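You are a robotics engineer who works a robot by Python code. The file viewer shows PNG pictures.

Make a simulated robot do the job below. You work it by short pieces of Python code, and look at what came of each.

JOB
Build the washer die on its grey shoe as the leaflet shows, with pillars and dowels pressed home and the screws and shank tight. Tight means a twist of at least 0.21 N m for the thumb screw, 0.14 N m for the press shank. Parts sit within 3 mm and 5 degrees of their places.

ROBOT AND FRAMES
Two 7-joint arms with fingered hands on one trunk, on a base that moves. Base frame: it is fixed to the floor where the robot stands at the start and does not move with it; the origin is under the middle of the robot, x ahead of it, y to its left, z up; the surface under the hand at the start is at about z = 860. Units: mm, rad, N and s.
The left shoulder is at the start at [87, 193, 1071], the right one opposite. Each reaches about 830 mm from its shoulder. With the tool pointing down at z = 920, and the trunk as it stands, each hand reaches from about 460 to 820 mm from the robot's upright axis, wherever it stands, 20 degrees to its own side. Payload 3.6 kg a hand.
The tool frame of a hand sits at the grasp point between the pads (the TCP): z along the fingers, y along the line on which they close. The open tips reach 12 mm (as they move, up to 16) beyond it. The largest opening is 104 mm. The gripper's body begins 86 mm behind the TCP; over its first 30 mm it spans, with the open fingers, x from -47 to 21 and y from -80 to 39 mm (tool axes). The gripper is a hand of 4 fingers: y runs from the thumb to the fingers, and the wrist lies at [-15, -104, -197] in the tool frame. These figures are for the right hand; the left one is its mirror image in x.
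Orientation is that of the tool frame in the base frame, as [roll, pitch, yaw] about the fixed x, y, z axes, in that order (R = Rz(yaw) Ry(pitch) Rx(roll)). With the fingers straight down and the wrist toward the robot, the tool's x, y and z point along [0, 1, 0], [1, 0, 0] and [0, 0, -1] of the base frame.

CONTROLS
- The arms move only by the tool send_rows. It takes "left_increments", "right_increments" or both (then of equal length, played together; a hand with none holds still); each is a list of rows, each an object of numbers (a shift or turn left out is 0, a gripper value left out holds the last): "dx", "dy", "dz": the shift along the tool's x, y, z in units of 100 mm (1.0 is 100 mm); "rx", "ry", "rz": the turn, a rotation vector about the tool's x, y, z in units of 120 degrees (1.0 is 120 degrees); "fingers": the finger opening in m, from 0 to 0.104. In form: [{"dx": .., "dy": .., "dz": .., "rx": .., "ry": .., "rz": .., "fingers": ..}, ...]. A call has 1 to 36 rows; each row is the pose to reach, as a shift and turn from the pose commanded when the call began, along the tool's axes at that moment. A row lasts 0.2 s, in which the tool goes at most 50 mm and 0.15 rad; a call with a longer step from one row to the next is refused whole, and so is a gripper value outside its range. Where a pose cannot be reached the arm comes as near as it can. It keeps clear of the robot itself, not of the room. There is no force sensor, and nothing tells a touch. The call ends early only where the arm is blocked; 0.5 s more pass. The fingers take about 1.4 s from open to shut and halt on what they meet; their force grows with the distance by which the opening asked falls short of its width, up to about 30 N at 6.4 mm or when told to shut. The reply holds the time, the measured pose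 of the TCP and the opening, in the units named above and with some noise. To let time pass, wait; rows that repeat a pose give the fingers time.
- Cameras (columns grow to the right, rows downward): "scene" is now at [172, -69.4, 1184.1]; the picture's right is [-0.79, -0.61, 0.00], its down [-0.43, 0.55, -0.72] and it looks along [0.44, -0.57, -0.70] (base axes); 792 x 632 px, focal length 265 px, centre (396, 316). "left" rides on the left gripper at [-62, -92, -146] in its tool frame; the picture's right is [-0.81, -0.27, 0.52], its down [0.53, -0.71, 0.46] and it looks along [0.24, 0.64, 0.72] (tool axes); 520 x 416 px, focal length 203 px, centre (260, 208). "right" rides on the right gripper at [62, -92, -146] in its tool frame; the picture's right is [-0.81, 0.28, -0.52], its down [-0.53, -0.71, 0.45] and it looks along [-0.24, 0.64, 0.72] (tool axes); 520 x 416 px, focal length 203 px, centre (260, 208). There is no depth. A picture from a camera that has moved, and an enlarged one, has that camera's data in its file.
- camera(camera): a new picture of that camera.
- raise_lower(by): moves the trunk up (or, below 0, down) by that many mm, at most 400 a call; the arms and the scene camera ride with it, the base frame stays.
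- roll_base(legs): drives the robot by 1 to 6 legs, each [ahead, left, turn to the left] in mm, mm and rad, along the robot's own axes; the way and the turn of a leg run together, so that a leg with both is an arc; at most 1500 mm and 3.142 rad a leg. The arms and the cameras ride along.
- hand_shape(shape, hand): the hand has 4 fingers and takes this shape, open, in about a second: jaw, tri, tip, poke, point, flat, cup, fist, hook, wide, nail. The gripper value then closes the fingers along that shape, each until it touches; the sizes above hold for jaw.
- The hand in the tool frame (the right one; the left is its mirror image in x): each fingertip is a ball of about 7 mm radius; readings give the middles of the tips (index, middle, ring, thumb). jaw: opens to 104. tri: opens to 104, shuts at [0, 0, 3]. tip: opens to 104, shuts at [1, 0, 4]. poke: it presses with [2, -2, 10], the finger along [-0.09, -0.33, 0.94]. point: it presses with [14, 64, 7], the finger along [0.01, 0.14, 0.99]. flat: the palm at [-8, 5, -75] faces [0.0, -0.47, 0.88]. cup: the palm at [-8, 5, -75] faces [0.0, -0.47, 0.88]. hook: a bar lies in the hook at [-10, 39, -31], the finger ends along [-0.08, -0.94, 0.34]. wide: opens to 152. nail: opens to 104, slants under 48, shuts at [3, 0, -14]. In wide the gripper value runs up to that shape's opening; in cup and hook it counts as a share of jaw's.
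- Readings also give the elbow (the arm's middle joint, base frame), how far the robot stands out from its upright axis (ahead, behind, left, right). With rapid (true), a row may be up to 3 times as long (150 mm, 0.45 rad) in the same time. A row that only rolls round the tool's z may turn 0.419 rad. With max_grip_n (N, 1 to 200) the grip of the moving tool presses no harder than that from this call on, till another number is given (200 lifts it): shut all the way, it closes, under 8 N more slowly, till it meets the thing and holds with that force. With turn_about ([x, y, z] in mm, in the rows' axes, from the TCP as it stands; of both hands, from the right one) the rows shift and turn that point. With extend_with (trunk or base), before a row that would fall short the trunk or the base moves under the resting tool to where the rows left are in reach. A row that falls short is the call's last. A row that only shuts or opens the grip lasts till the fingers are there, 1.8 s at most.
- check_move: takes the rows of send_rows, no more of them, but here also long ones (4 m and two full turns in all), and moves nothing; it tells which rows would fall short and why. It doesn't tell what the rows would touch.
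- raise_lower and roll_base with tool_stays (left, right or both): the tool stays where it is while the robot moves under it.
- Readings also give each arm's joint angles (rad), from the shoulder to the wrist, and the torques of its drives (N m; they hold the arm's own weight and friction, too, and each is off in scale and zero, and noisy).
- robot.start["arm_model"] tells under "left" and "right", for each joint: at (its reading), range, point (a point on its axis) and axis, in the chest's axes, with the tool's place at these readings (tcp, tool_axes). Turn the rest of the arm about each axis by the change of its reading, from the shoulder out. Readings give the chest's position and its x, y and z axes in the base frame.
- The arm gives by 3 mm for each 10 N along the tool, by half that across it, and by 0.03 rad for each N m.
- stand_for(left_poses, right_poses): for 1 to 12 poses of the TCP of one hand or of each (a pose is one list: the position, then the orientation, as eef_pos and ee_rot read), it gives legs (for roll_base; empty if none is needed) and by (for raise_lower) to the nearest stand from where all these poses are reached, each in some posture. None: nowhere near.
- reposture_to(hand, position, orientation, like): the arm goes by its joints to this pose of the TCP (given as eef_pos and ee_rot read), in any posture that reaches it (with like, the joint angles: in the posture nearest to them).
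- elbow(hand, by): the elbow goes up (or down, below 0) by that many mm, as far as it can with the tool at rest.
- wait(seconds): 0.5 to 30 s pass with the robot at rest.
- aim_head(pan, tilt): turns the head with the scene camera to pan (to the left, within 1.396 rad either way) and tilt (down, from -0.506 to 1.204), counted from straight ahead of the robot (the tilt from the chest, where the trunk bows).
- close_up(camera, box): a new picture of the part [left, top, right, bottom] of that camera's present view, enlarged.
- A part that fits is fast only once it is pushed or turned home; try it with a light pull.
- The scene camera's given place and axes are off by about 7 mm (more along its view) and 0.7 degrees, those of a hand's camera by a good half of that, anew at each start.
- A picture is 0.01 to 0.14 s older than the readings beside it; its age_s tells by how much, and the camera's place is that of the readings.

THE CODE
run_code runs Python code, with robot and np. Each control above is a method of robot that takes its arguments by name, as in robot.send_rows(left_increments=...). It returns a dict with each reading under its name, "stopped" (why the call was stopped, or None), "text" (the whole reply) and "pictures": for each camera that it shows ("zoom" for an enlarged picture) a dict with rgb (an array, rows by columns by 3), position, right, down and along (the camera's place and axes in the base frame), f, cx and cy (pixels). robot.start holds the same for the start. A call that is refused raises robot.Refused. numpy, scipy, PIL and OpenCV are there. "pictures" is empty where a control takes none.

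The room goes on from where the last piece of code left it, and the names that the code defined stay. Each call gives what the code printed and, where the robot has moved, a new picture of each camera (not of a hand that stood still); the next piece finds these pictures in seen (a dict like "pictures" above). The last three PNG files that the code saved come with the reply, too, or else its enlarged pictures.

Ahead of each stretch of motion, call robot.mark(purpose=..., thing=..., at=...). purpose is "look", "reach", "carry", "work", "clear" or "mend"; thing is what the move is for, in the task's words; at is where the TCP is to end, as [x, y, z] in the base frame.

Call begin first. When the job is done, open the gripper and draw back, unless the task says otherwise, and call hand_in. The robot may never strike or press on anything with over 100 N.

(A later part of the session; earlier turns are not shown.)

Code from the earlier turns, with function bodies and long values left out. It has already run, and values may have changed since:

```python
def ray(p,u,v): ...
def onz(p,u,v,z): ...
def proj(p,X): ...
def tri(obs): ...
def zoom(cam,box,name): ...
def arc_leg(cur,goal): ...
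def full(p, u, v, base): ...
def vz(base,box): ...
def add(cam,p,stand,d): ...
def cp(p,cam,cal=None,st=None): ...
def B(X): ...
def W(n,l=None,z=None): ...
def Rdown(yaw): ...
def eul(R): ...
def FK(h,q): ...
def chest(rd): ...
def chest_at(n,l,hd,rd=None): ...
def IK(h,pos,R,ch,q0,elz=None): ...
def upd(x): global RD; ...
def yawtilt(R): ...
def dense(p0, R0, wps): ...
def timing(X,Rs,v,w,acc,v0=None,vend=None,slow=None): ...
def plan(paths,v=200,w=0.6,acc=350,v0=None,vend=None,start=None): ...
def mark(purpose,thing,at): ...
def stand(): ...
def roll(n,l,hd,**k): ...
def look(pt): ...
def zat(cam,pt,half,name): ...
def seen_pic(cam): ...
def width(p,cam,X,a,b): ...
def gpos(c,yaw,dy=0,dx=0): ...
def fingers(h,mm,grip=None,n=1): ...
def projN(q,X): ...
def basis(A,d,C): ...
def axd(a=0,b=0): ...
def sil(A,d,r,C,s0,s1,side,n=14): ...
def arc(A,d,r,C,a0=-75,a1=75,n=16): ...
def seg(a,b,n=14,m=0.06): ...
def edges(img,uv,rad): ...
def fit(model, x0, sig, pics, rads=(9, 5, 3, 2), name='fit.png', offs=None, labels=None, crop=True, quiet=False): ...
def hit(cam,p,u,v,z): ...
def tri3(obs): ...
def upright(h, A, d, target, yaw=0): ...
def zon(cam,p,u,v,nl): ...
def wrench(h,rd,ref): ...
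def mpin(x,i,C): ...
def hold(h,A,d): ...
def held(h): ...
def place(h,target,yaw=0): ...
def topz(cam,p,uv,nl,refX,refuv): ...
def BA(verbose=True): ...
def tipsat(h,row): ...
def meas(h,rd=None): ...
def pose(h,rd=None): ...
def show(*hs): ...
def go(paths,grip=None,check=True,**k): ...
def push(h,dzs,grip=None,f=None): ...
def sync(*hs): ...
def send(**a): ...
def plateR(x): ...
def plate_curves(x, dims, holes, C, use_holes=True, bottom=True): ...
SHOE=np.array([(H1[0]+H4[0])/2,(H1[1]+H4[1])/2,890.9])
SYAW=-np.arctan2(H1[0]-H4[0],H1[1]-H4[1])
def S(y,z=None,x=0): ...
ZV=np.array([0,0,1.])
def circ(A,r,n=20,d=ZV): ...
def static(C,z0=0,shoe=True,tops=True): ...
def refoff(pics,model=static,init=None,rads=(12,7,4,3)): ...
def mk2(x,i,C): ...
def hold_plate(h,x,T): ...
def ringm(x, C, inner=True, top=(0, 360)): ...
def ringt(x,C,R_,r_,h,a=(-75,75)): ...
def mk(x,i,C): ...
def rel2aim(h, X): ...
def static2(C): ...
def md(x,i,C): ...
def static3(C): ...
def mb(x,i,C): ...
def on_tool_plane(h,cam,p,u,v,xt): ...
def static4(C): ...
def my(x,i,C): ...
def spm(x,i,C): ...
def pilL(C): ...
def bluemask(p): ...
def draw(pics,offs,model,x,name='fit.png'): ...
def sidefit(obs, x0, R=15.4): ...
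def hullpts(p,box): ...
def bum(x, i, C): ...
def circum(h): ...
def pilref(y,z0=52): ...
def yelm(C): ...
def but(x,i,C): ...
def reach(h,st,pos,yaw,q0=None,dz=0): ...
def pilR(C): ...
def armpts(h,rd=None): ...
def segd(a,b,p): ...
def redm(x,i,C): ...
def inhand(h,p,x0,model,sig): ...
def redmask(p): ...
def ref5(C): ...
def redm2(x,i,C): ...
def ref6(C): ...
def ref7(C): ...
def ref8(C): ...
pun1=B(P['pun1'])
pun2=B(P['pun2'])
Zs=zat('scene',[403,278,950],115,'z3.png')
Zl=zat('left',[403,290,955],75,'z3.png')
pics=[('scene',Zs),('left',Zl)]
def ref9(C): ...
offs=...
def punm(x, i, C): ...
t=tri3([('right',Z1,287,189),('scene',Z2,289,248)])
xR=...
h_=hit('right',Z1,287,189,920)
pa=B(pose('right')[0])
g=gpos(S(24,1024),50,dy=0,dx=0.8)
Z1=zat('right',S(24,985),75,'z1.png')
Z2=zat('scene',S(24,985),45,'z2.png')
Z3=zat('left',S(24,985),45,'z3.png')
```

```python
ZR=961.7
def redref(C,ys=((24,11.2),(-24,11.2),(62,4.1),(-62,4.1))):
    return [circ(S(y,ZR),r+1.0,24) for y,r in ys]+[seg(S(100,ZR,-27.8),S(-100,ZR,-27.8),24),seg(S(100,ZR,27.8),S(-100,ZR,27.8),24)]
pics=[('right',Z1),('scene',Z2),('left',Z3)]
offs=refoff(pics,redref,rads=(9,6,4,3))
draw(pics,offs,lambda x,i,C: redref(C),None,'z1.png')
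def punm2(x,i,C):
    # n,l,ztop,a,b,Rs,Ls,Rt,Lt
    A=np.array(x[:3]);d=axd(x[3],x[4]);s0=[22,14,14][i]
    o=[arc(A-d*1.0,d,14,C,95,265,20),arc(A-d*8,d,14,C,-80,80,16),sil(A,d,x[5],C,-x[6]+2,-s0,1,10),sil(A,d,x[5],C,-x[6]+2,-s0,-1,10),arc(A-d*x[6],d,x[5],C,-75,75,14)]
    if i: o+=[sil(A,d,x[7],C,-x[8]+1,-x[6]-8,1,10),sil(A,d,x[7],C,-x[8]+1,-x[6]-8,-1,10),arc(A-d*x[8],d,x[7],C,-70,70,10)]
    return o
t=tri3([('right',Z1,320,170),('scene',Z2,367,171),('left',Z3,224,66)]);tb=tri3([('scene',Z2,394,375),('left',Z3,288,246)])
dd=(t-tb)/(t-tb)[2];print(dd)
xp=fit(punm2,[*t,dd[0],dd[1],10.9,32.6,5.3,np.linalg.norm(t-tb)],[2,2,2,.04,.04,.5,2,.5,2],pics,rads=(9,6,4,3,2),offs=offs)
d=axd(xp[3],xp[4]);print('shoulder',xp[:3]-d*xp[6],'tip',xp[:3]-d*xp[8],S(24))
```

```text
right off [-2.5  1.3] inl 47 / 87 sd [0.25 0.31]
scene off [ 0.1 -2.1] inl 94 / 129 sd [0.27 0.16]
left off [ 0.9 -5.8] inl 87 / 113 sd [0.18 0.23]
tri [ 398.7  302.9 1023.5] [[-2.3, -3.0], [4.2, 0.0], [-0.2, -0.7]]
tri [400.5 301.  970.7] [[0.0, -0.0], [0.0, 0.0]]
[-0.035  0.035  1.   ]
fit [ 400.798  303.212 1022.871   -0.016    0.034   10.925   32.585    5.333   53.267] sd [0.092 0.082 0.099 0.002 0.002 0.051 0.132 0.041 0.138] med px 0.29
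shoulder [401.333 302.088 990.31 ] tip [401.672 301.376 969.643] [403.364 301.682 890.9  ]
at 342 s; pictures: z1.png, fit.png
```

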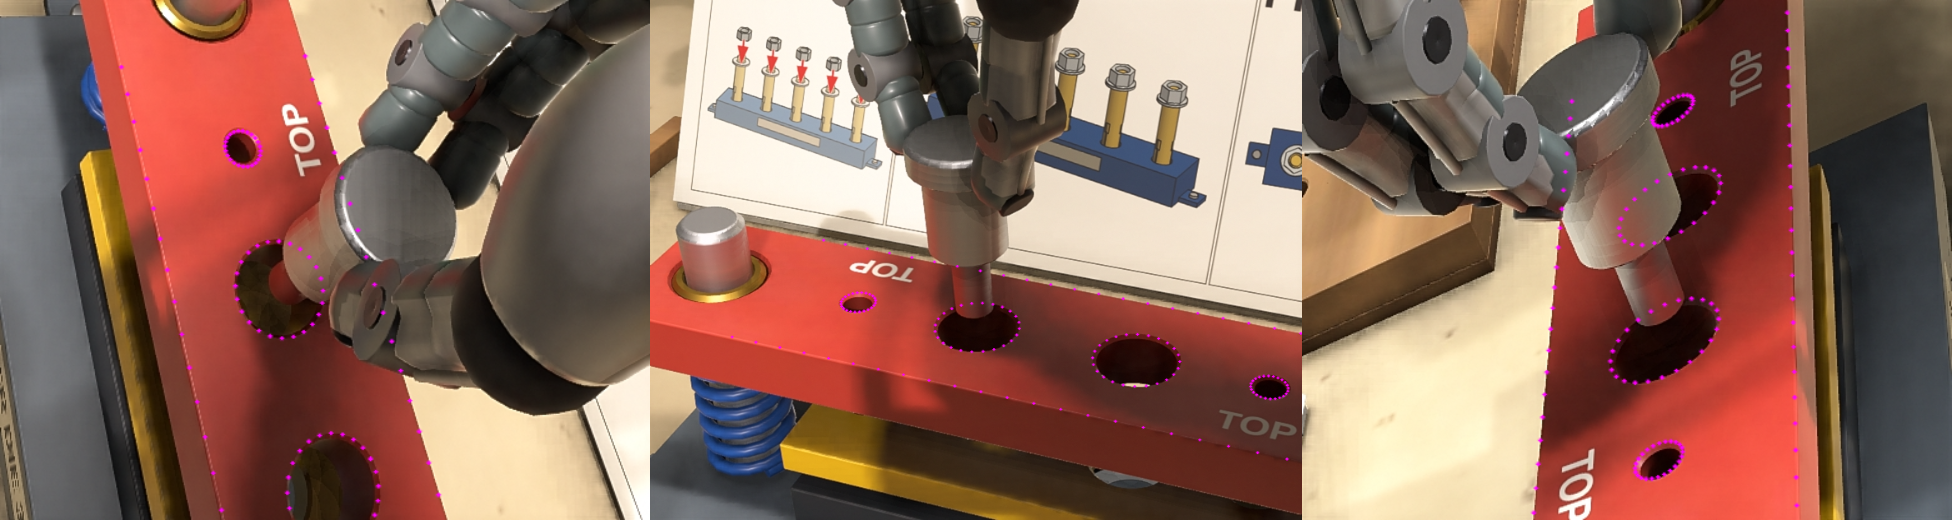

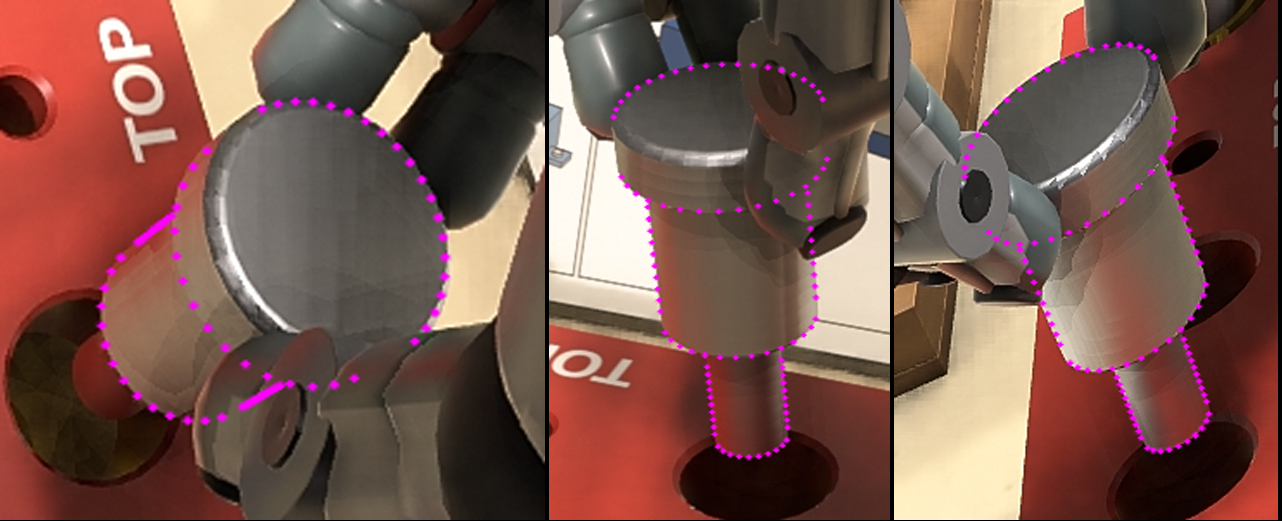

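```python
hold('right',xp[:3]-d*32.6,d)
p1,R1=place('right',S(24,982));p2,R2=place('right',S(24,964.5))
go({'right':[(p1,R1,None,3),(p2,R2,None,0)]},v=45,w=0.2,acc=150)
def puncheck(y,zt,Lsh,names=('z1.png','z2.png','z3.png'),tip=False):
    global pics,offs
    Z1=zat('right',S(y,975),70,names[0]);Z2=zat('scene',S(y,975),45,names[1]);Z3=zat('left',S(y,975),45,names[2])
    pics=[('right',Z1),('scene',Z2),('left',Z3)]
    offs=refoff(pics,redref,rads=(9,6,4,3))
    def m(x,i,C):
        A=np.array(x[:3]);d=axd(x[3],x[4]);s0=[22,14,14][i]
        return [arc(A-d*1.0,d,14,C,95,265,20),arc(A-d*8,d,14,C,-80,80,16),sil(A,d,10.92,C,-Lsh+2,-s0,1,12),sil(A,d,10.92,C,-Lsh+2,-s0,-1,12),arc(A-d*Lsh,d,10.92,C,-75,75,14)]
    x=fit(m,[*S(y,zt),0,0],[2,2,2,.04,.04],pics,rads=(10,7,4,3,2),offs=offs)
    d=axd(x[3],x[4]);A=x[:3]-d*Lsh;print('foot off',np.round(A-S(y,0),2),'lean deg',np.round(np.degrees(x[3:5]),1));return A,d
A,d=puncheck(24,997,32.6)
```

```text
in tool [ 2.6 -1.  33.7] [ 0.035  0.016 -0.999]
right t 343.1 pos [405.2 299.2 998.5] yaw 50.1 lean [-1.3  2. ] | meas-aim [-1.3 -0.4  0.4] [0.  0.4 0.1] w 20.7 tri elbow [ 361.  -79. 1132.]
   tips [[8.6, 19.6, 4.4], [-9.0, 17.1, 4.3], [-25.3, -5.2, -66.1], [0.9, -18.4, 2.9]] q [2.414, 0.475, -1.429, 1.848, 1.389, -1.269, 0.853] tq [15.97, 0.71, 7.26, -2.03, -0.55, 0.61, 0.06]
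right off [-0.6  0.3] inl 38 / 72 sd [0.31 0.48]
scene off [ 0.2 -2. ] inl 81 / 122 sd [0.3  0.16]
left off [ 0.9 -6. ] inl 79 / 102 sd [0.2  0.26]
fit [403.914 300.854 998.149  -0.005  -0.005] sd [0.082 0.095 0.059 0.004 0.004] med px 0.44
foot off [  0.71  -0.67 965.55] lean deg [-0.3 -0.3]
at 343 s; pictures: scene, right, z2.png, z3.png, fit.png
```

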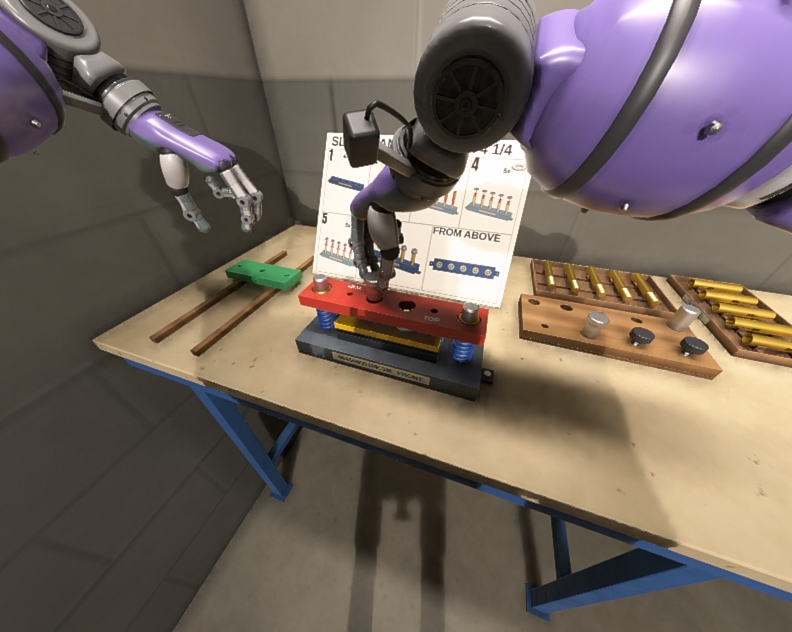

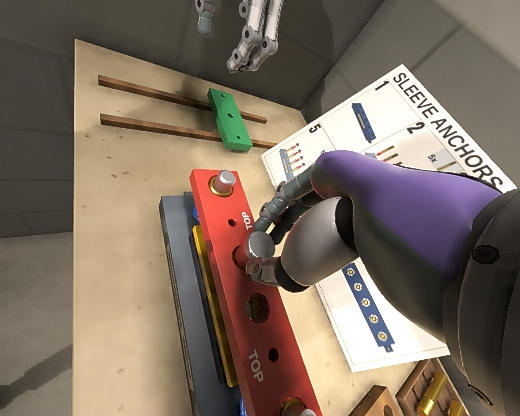

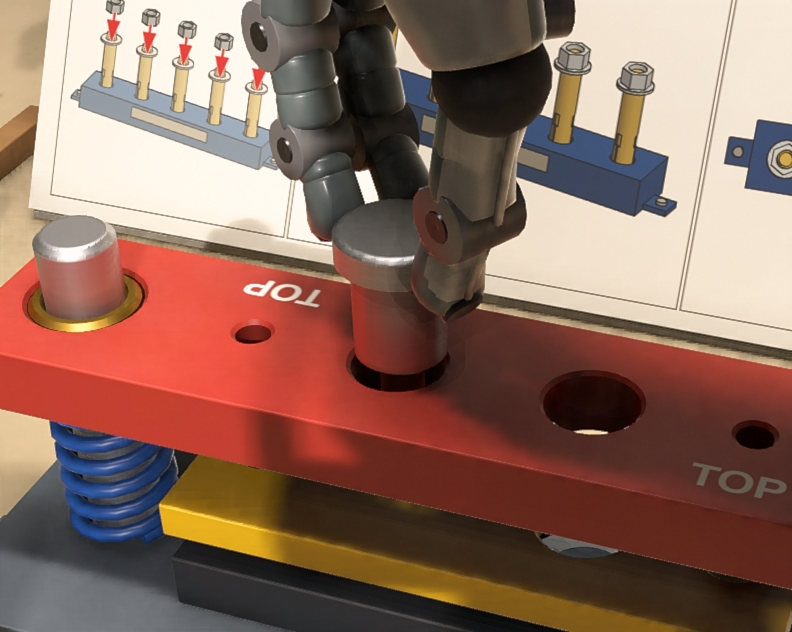

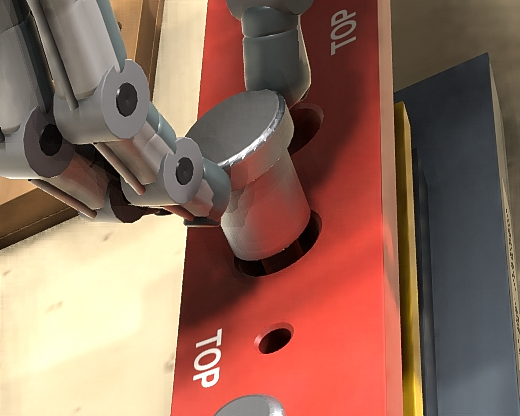

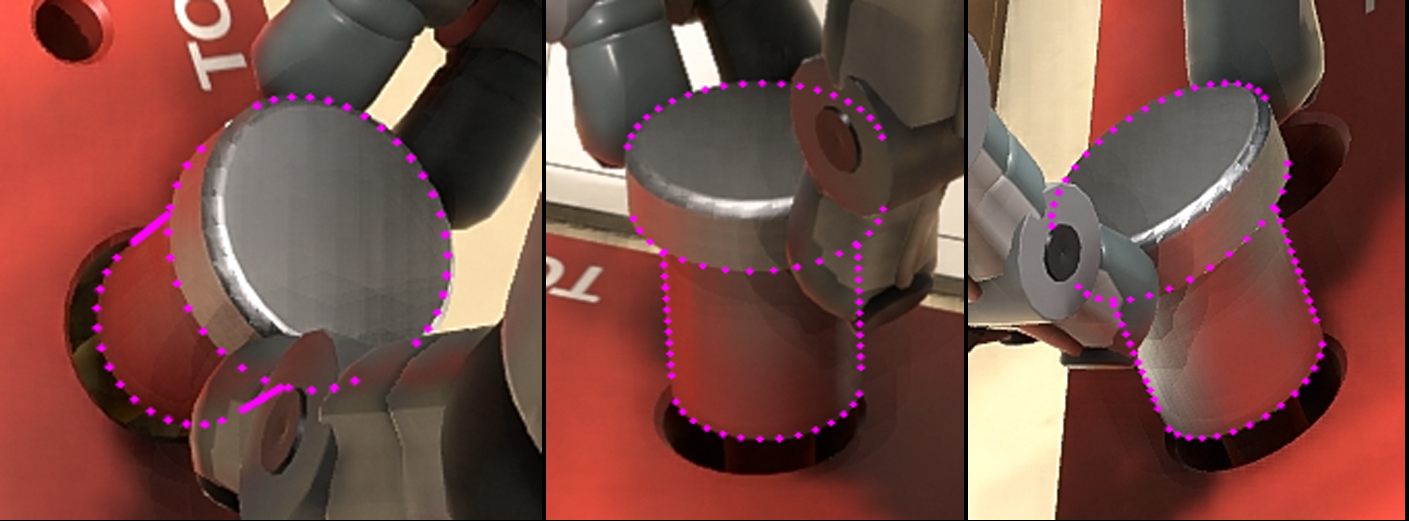

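```python
hold('right',A,d)
p1,R1=place('right',S(24,963.3));p2,R2=place('right',S(24,940.5))
go({'right':[(p1,R1,None,0.5),(p2,R2,None,0)]},v=25,acc=100,v0=(6,12))
Z2=zat('scene',S(24,960),45,'z2.png');Z3=zat('left',S(24,965),45,'z3.png')
```

```text
in tool [ 1.7 -1.  32.6] [ 0.035  0.009 -0.999]
right t 344.8 pos [406.4 300.  975.4] yaw 50.2 lean [-1.2  2.1] | meas-aim [ 0.4 -0.5  2.3] [ 0.4 -0.   0.2] w 20.7 tri elbow [ 362.  -78. 1120.]
   tips [[8.6, 19.6, 4.4], [-9.0, 17.1, 4.3], [-25.3, -5.2, -66.1], [0.9, -18.4, 2.9]] q [2.37, 0.48, -1.452, 1.878, 1.332, -1.243, 0.88] tq [15.25, 0.57, 6.87, -1.78, -0.43, 0.41, -0.01]
at 345 s; pictures: scene, right, z2.png, z3.png
```

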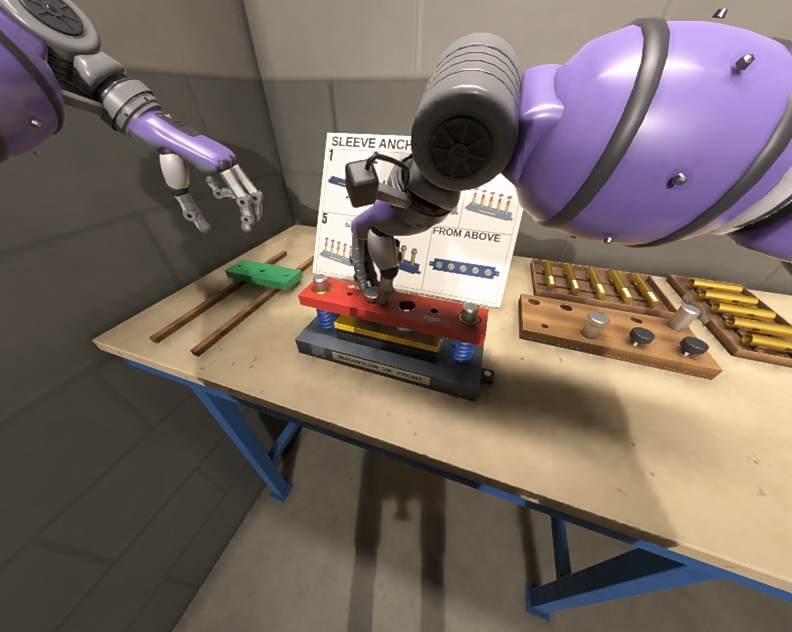

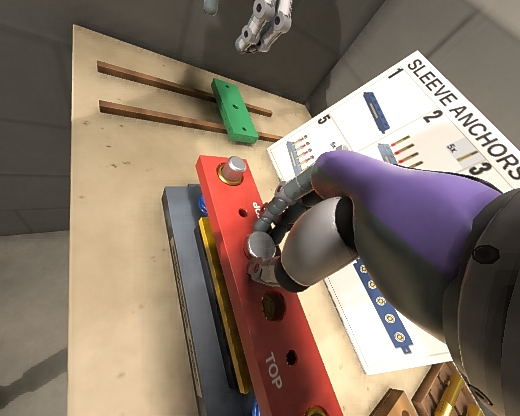

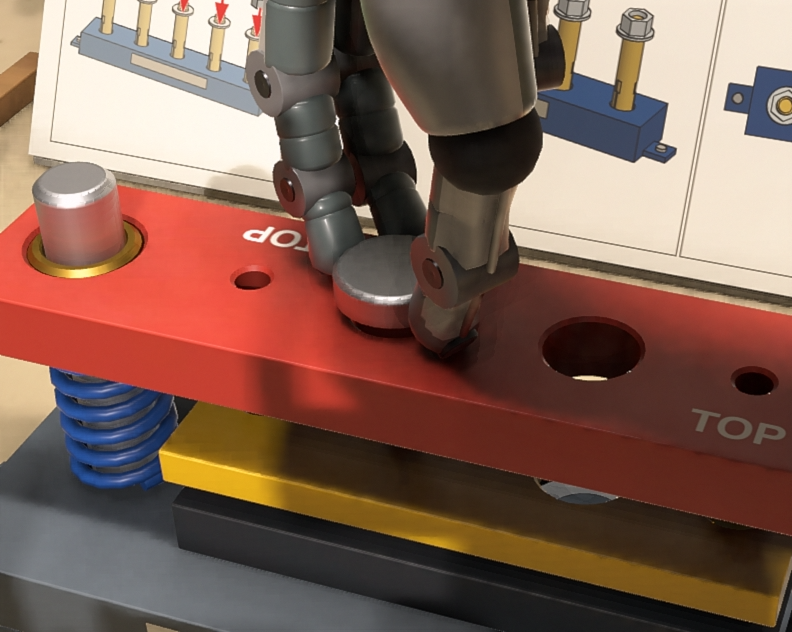

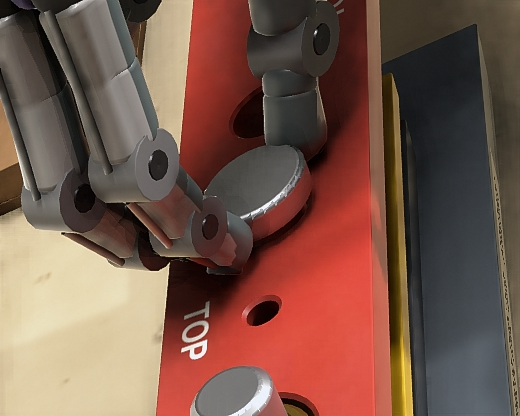

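```python
pa=B(pose('right')[0])
mark('clear','stepped punch in the red plate',[pa[0],pa[1],1005])
fingers('right',42)
mark('reach','full-diameter punch',[*pun2[:2],919])
go({'right':[([pa[0]+2,pa[1],1015],50,46,22),([pun2[0],pun2[1]+10,1000],20,46,50),([pun2[0]+1.2,pun2[1]+0.5,948],20,46,0)]},v=220)
Zs=zat('scene',S(0,955),60,'z3.png')
Z1=zat('right',pun2-[0,0,15],70,'z1.png');Z2=zat('scene',pun2-[0,0,15],40,'z2.png')
```

```text
right t 346.5 pos [406.9 299.8 975.1] yaw 50.2 lean [-1.2  1.5] | meas-aim [ 0.9 -0.6  2. ] [-0.1 -0.1  0.2] w 42.1 tri elbow [ 362.  -81. 1124.]
   tips [[9.1, 26.2, 3.7], [-8.9, 27.3, 4.0], [-24.5, -6.6, -55.5], [-0.5, -30.3, 3.1]] q [2.372, 0.475, -1.454, 1.871, 1.335, -1.25, 0.874] tq [15.07, 0.12, 6.21, -1.85, -0.38, 0.31, -0.05]
right t 349.6 pos [526.6 -24.4 948.3] yaw 20.2 lean [-0.2 -0.1] | meas-aim [-1.3 -1.5  0.3] [-0.1  0.2  0.2] w 46.3 tri elbow [ 250. -289. 1087.]
   tips [[8.1, 29.5, 3.7], [-8.6, 29.5, 2.6], [-24.5, -6.6, -55.5], [-0.8, -30.9, 3.2]] q [2.306, 1.258, -1.47, 1.937, 1.323, -1.241, 0.635] tq [12.02, -1.61, 7.27, -0.96, -0.28, 0.43, 0.06]
at 350 s; pictures: scene, right, z3.png, z1.png, z2.png
```

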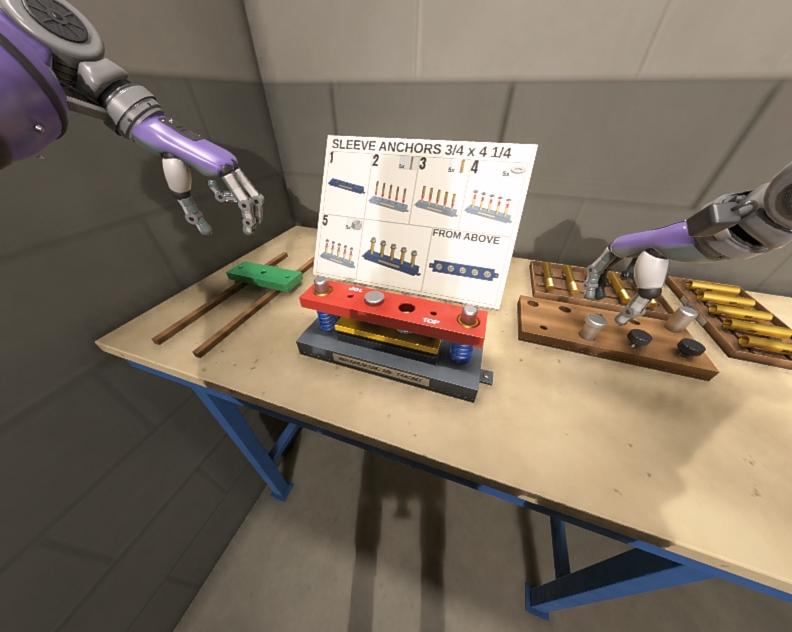

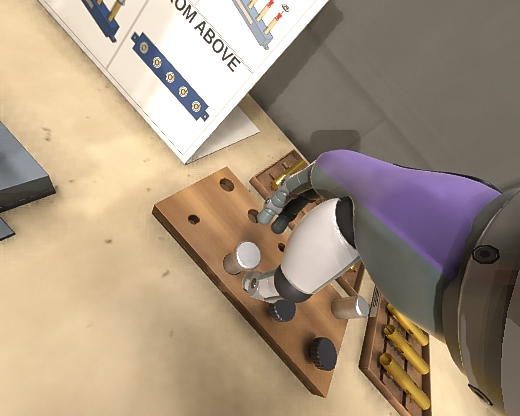

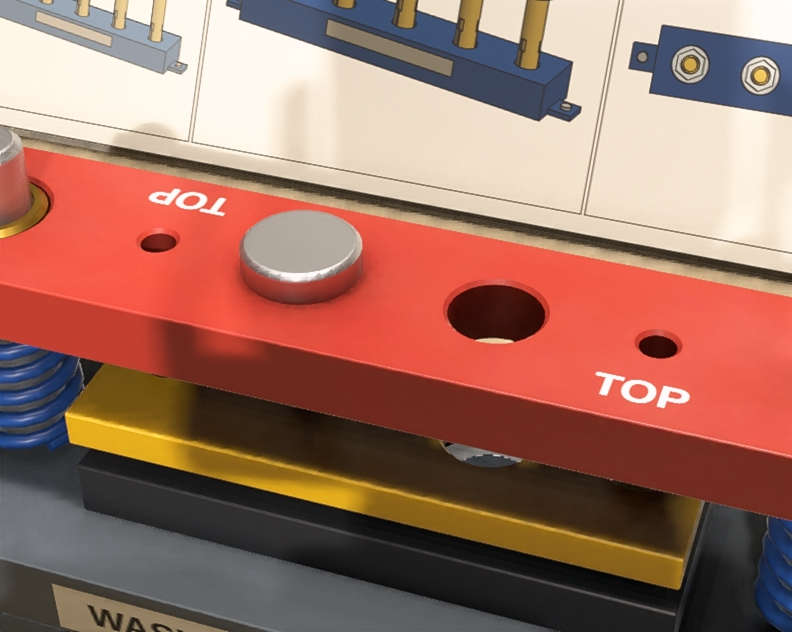

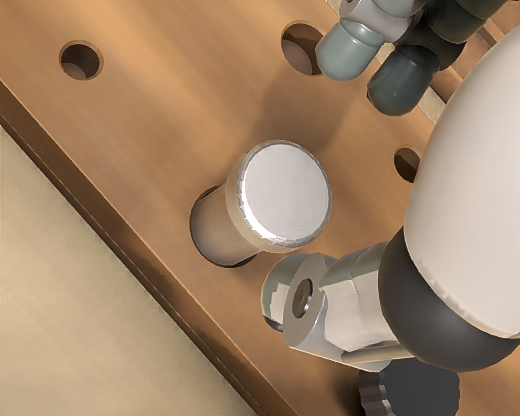

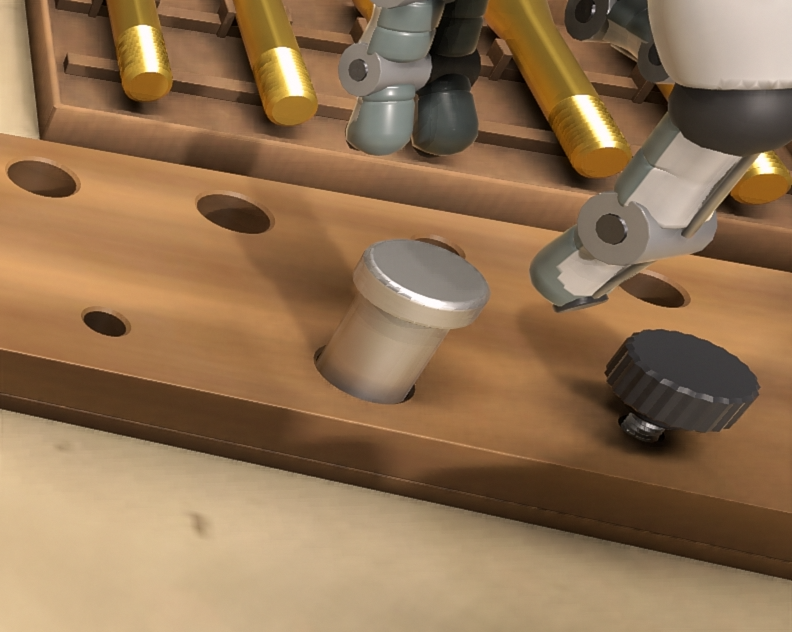

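```python
h_=hit('right',Z1,286,193,920);c=rel2aim('right',h_);print(h_,c);tri3([('right',Z1,286,193),('scene',Z2,426,272)])
c=(h_+c)/2
g=gpos([c[0],c[1]+0.5,918.3],20,dy=-1.0,dx=0)
mark('reach','full-diameter punch',g)
go({'right':[(g,20,44,0)]},v=80)
fingers('right',0,grip=9);print(circum('right'))
Z1=zat('right',pun2-[0,0,10],55,'z1.png');Z2=zat('scene',pun2-[0,0,10],30,'z2.png')
```

```text
[527.044 -23.593 920.   ] [528.487 -22.046 919.703]
tri [526.9 -23.6 920.2] [[0.0, 0.1], [-0.1, -0.1]]
right t 350.6 pos [528.8 -22.1 918.6] yaw 19.8 lean [-0.1 -0.1] | meas-aim [ 0.1 -0.1  0.3] [-0.1  0.1 -0.2] w 44.4 tri elbow [ 250. -289. 1076.]
   tips [[8.0, 28.8, 4.3], [-9.6, 28.1, 2.9], [-25.1, -7.2, -54.7], [0.5, -30.3, 3.2]] q [2.239, 1.264, -1.491, 1.951, 1.258, -1.176, 0.672] tq [11.42, 0.01, 7.1, -0.76, -0.4, 0.56, 0.05]
right t 352.5 pos [528.5 -22.1 918.6] yaw 19.8 lean [-0.1 -0.1] | meas-aim [-0.2 -0.2  0.3] [-0.1  0.1 -0.2] w 22.9 tri elbow [ 250. -289. 1076.]
   tips [[8.8, 17.9, 3.4], [-8.6, 16.8, 4.1], [-25.1, -6.5, -61.3], [0.1, -19.9, 3.2]] q [2.239, 1.264, -1.491, 1.951, 1.258, -1.176, 0.672] tq [11.69, -0.17, 7.28, -0.91, -0.39, 0.54, 0.01]
(array([ 1.213, -0.255]), np.float64(19.67653470978274))
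at 353 s; pictures: scene, right, z1.png, z2.png
```

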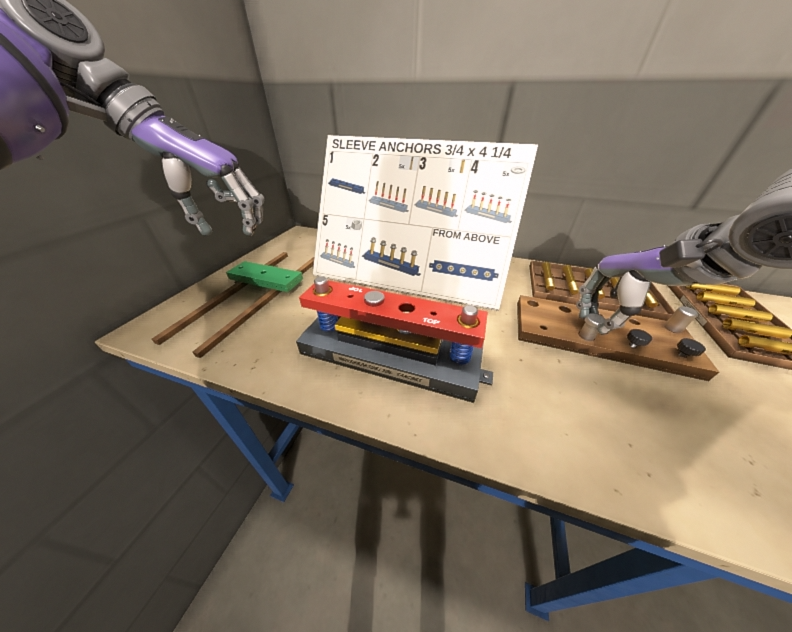

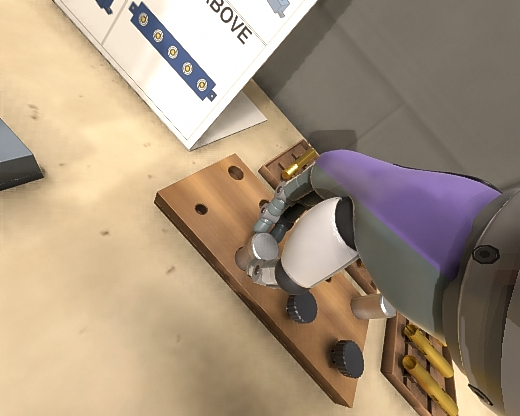

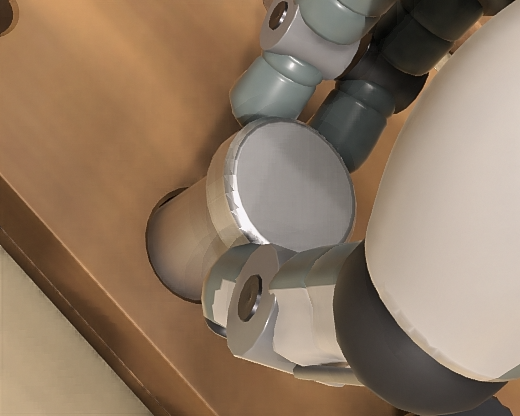

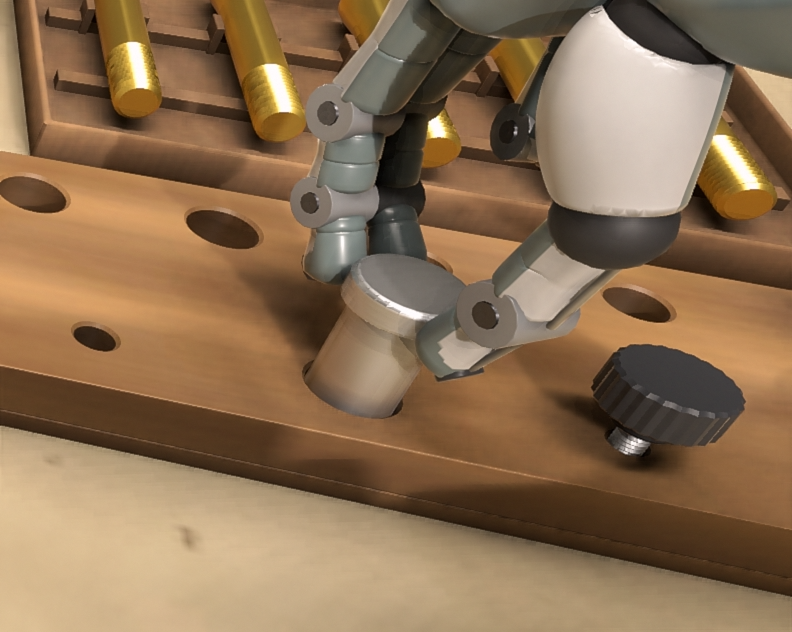

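```python
pa=B(pose('right')[0])
g=gpos(S(-24,1021.5),35,dy=-0.7,dx=1.2)
mark('carry','full-diameter punch into the right hole of the red plate',g)
go({'right':[([*pa[:2],955],20,None,5),([pa[0]-5,pa[1]+10,1044],22,None,55),([*g[:2],1044],35,None,18),(g,35,None,0)]},v=200,v0=(25,50))
A,d=puncheck(-24,1021,53.3)
```

```text
right t 355.9 pos [ 402.9  253.6 1022.7] yaw 35.0 lean [-0.2 -0. ] | meas-aim [-1.6  0.5  1.2] [-0.   0.2  0. ] w 22.7 tri elbow [ 350. -101. 1164.]
   tips [[8.8, 17.9, 3.4], [-8.6, 16.8, 4.1], [-25.4, -4.6, -65.2], [0.3, -19.2, 3.4]] q [2.515, 0.532, -1.438, 1.948, 1.382, -1.45, 1.115] tq [14.94, 0.53, 7.16, -2.72, -0.76, 0.46, 0.06]
right off [2.7 2.1] inl 46 / 78 sd [0.24 0.37]
scene off [ 4.5 -0.6] inl 68 / 103 sd [0.42 0.22]
left off [0.3 0.7] inl 36 / 70 sd [0.31 0.45]
fit [ 403.498  253.101 1021.78     0.003    0.011] sd [0.122 0.091 0.091 0.003 0.003] med px 0.46
foot off [  0.09  -1.15 968.48] lean deg [0.2 0.6]
at 356 s; pictures: scene, right, z2.png, z3.png, fit.png
```

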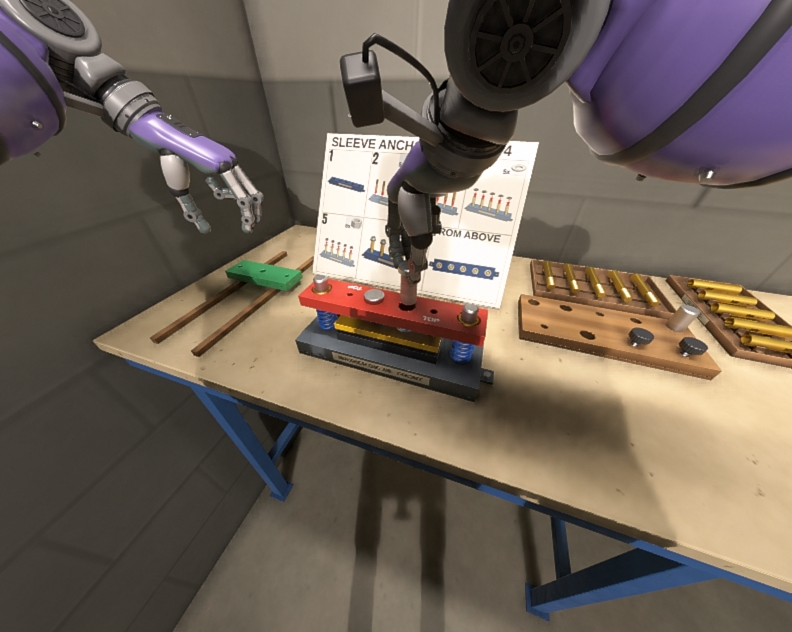

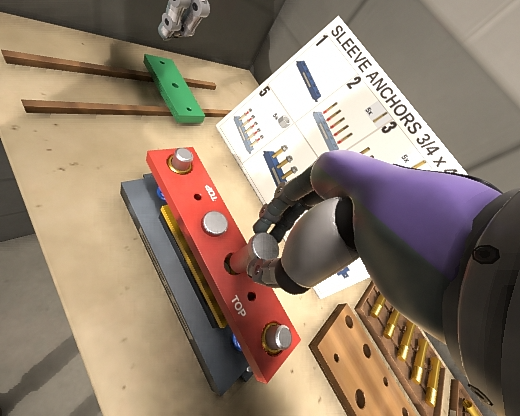

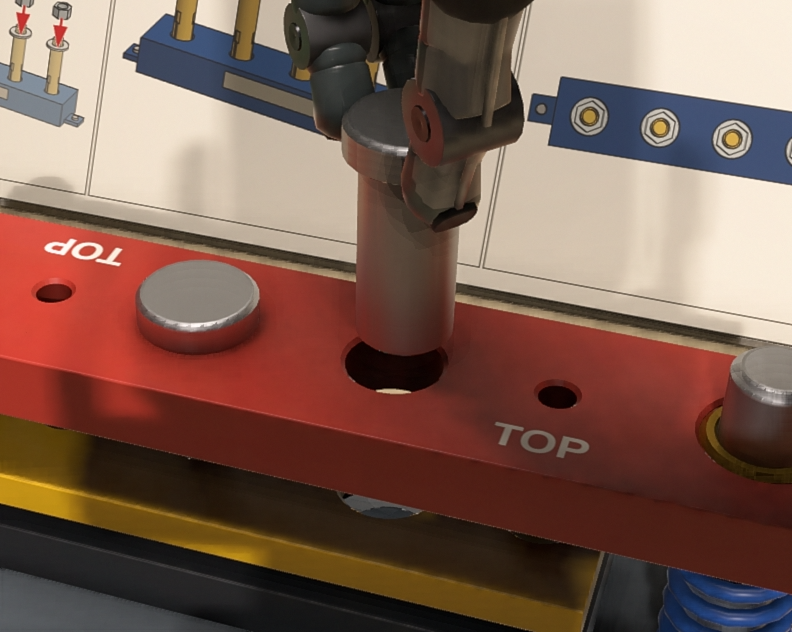

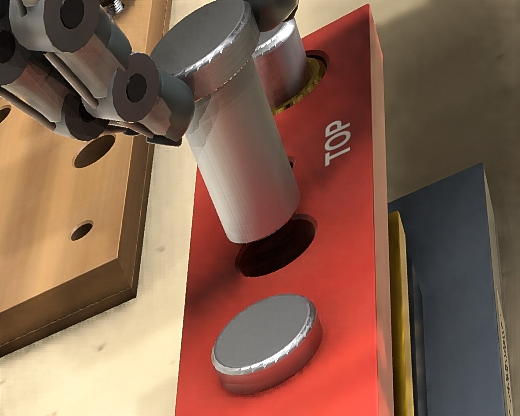

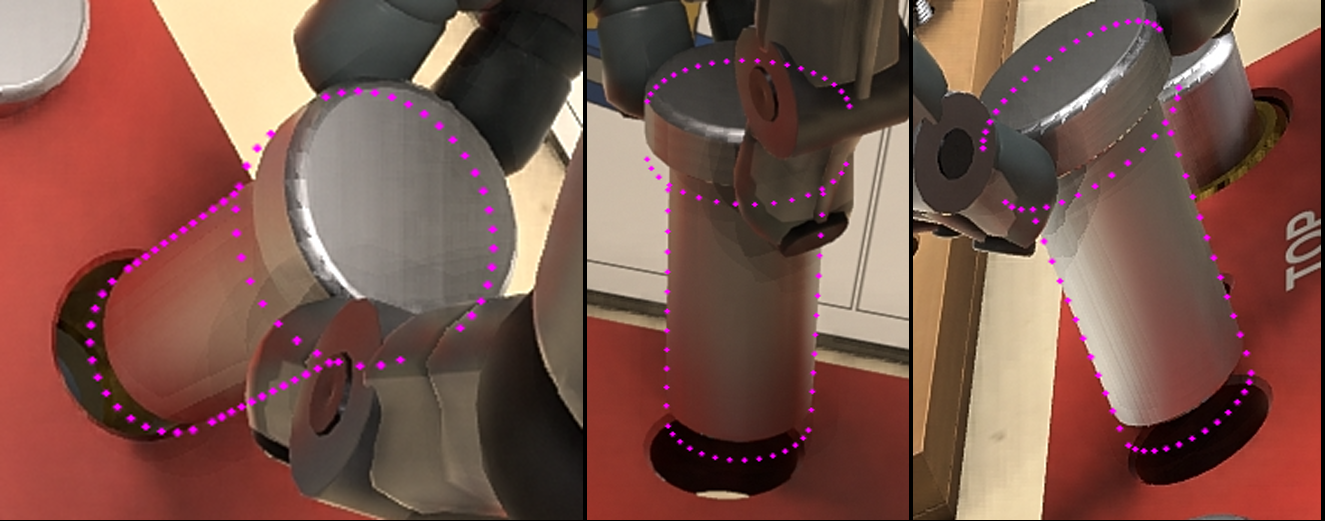

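```python
def redref2(C): return redref(C,((-24,11.2),(62,4.1),(-62,4.1)))+[arc(S(24,ZR),ZV,14,C,-70,70,14),arc(S(24,ZR+7),ZV,14,C,110,250,14)]
offs=refoff(pics,redref2,rads=(9,6,4,3))
draw(pics,offs,lambda x,i,C: redref2(C),None,'z1.png')
def m(x,i,C):
    A=np.array(x[:3]);d=axd(x[3],x[4]);s0=[22,14,14][i];Lsh=x[5]
    return [arc(A-d*1.0,d,14,C,95,265,20),arc(A-d*8,d,14,C,-80,80,16),sil(A,d,10.92,C,-Lsh+2,-s0,1,12),sil(A,d,10.92,C,-Lsh+2,-s0,-1,12),arc(A-d*Lsh,d,10.92,C,-75,75,14)]
x=fit(m,[403.5,253.1,1025.5,0,0.01,53.3],[2,2,2,.04,.04,1],pics,rads=(9,6,4,3,2),offs=offs)
d=axd(x[3],x[4]);A=x[:3]-d*x[5];print('foot off',np.round(A-S(-24,0),2),'lean deg',np.round(np.degrees(x[3:5]),1))
```

```text
right off [ 1.2 -2.2] inl 63 / 99 sd [0.29 0.26]
scene off [-0.2 -2.4] inl 82 / 125 sd [0.3  0.16]
left off [ 0.7 -5.5] inl 60 / 93 sd [0.25 0.28]
fit [ 404.232  252.254 1024.145   -0.001    0.011   53.206] sd [0.115 0.085 0.077 0.003 0.002 0.112] med px 0.30
foot off [  1.02  -2.03 970.94] lean deg [-0.   0.6]
at 356 s; pictures: z1.png, fit.png
```

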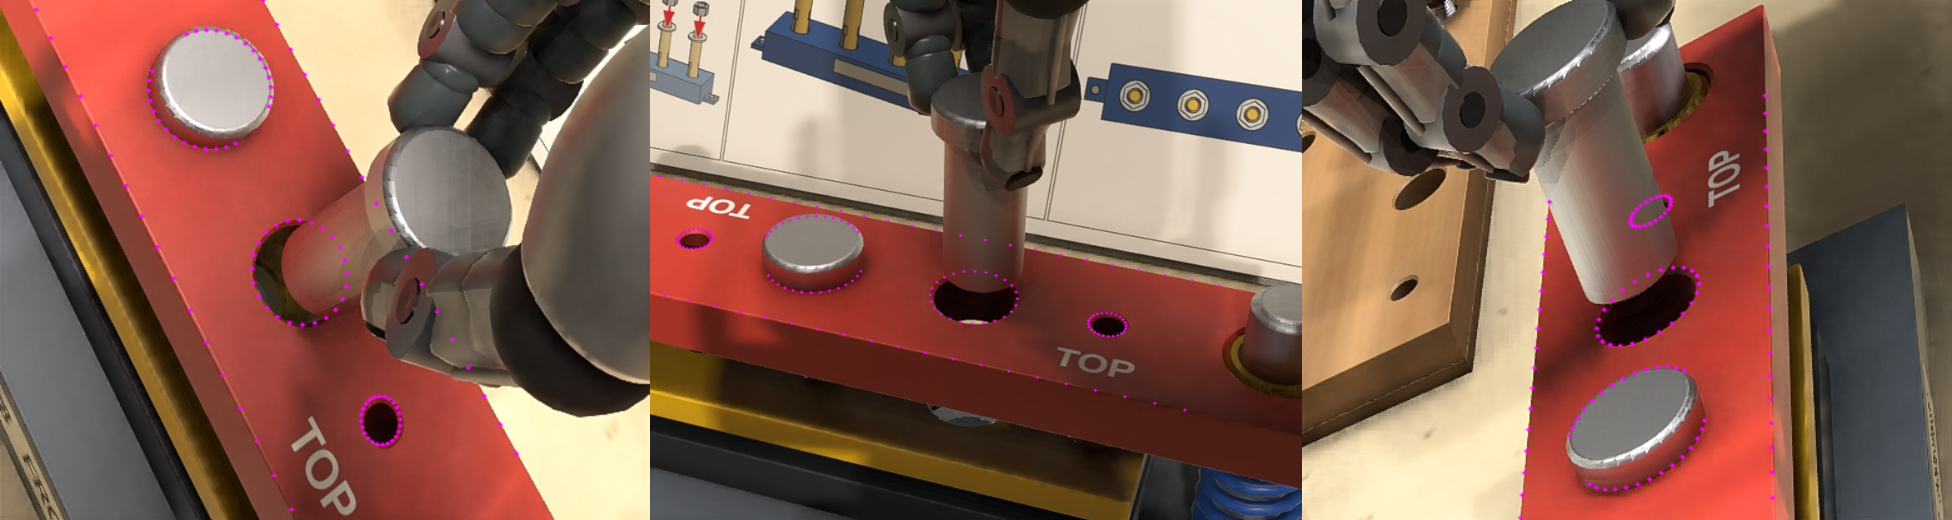

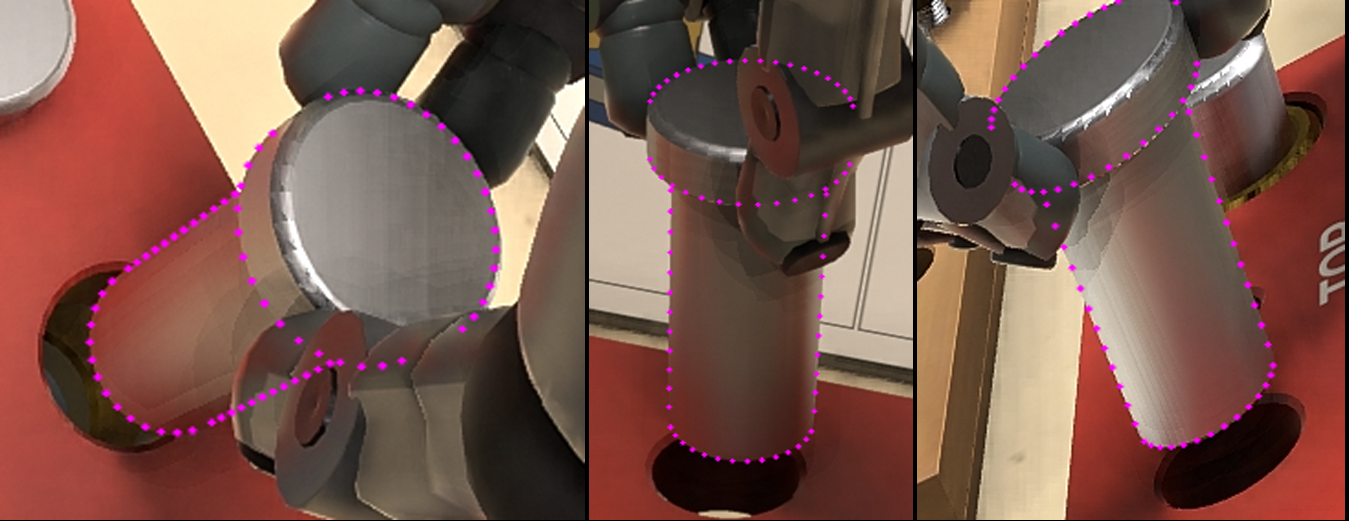

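```python
hold('right',A,d)
p1,R1=place('right',S(-24,965));p2,R2=place('right',S(-24,955));p3,R3=place('right',S(-24,922.3))
go({'right':[(p1,R1,None,1),(p2,R2,None,0.5),(p3,R3,None,0)]},v=32,acc=100,v0=(14,13),vend=(6,15))
Z2=zat('scene',S(-24,960),45,'z2.png');Z3=zat('left',S(-24,965),45,'z3.png')
```

```text
in tool [-1.  -1.  50.6] [ 0.01   0.006 -1.   ]
right t 359.0 pos [402.8 255.  973.4] yaw 35.1 lean [0.1 0.6] | meas-aim [-0.7  0.4  0.5] [-0.1 -0.2  0.1] w 21.1 tri elbow [ 353. -105. 1134.]
   tips [[8.4, 14.2, 3.3], [-10.5, 15.6, 2.5], [-27.0, -4.0, -66.4], [0.5, -16.2, 1.8]] q [2.423, 0.553, -1.487, 2.03, 1.257, -1.4, 1.185] tq [15.07, -0.07, 7.13, -2.52, -0.75, 0.31, 0.02]
at 359 s; pictures: scene, right, z2.png, z3.png
```

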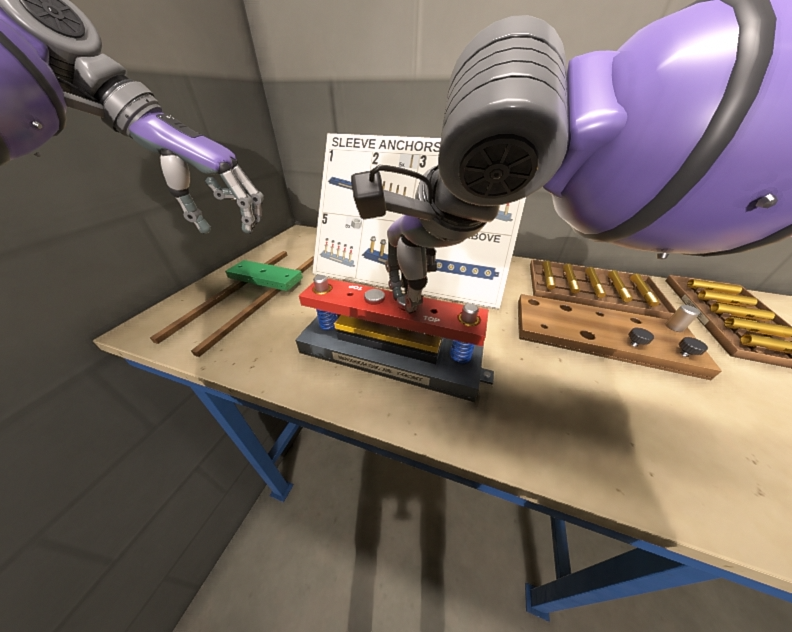

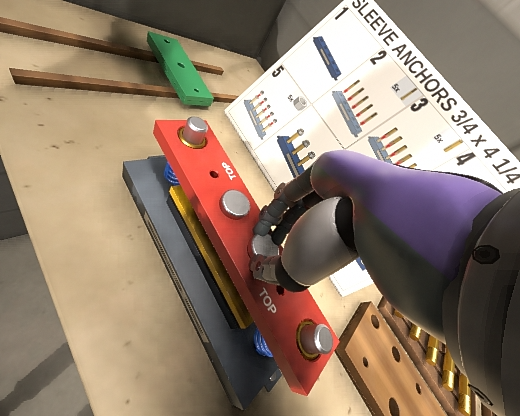

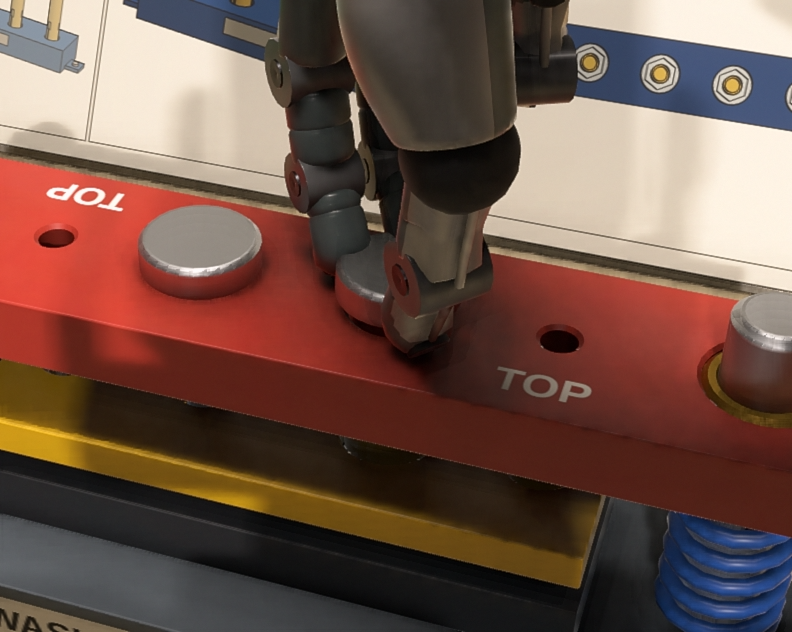

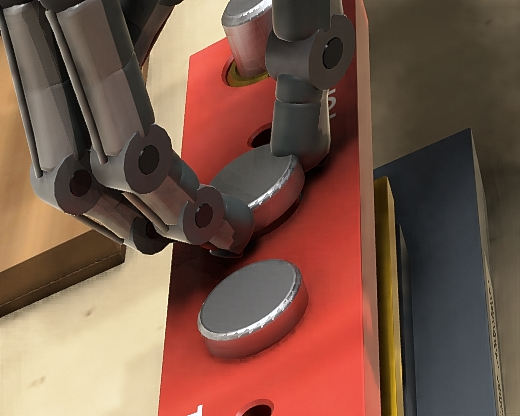

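```python
pa=B(pose('right')[0])
mark('clear','full-diameter punch in the red plate',[450,20,1030])
fingers('right',38)
go({'right':[([pa[0],pa[1],1030],35,44,25),([450,20,1030],66,48,0)]},v=220)
Zs=zat('scene',S(0,955),70,'z3.png')
gc=np.array([514.3,612.2,891.4])
mark('reach','green plate',[*gc[:2],885])
go({'left':[([*gc[:2],985],0,76,50),([*gc[:2],920],0,76,0)]},v=220,w=0.7)
Z1=robot.camera(camera='left')['pictures']['left'];Z2=zat('scene',gc,50,'z2.png');Z3=zat('right',gc,45,'z1.png')
```

```text
right t 360.8 pos [402.9 254.9 973.9] yaw 35.1 lean [0.1 0.6] | meas-aim [-0.6  0.4  1. ] [-0.1 -0.2  0.1] w 38.6 tri elbow [ 354. -101. 1133.]
   tips [[7.5, 26.4, 3.8], [-8.5, 25.8, 3.1], [-24.5, -7.5, -55.4], [-0.4, -26.1, 3.7]] q [2.423, 0.553, -1.485, 2.03, 1.258, -1.4, 1.185] tq [13.95, -0.66, 6.2, -2.04, -0.34, 0.2, -0.02]
right t 363.3 pos [ 450.    18.1 1030.4] yaw 66.1 lean [ 0.2 -0. ] | meas-aim [ 0.  -1.9  0.4] [-0.  -0.2  0.1] w 47.9 tri elbow [ 259. -283. 1094.]
   tips [[8.2, 31.2, 4.3], [-7.3, 31.4, 3.0], [-24.5, -7.5, -55.4], [-0.2, -32.1, 2.9]] q [2.314, 1.218, -1.208, 1.88, 1.883, -1.386, -0.148] tq [11.71, -1.63, 6.2, -1.85, 0.08, 0.51, 0.0]
left t 366.8 pos [513.4 612.6 919.1] yaw -0.2 lean [ 0.1 -0.2] | meas-aim [-0.9  0.4 -0.9] [-0.2 -0.1 -0.2] w 77.5 tri elbow [ 121.  586. 1106.]
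   tips [[-9.2, 44.5, 4.8], [8.6, 44.5, 4.3], [24.8, -6.9, -54.8], [-0.3, -46.0, 2.7]] q [2.367, 0.806, -1.756, 1.047, 1.744, -0.951, -0.054] tq [16.38, -1.36, 5.78, -0.66, -0.02, 0.6, -0.03]
at 367 s; pictures: scene, right, left, z3.png, z2.png, z1.png
```

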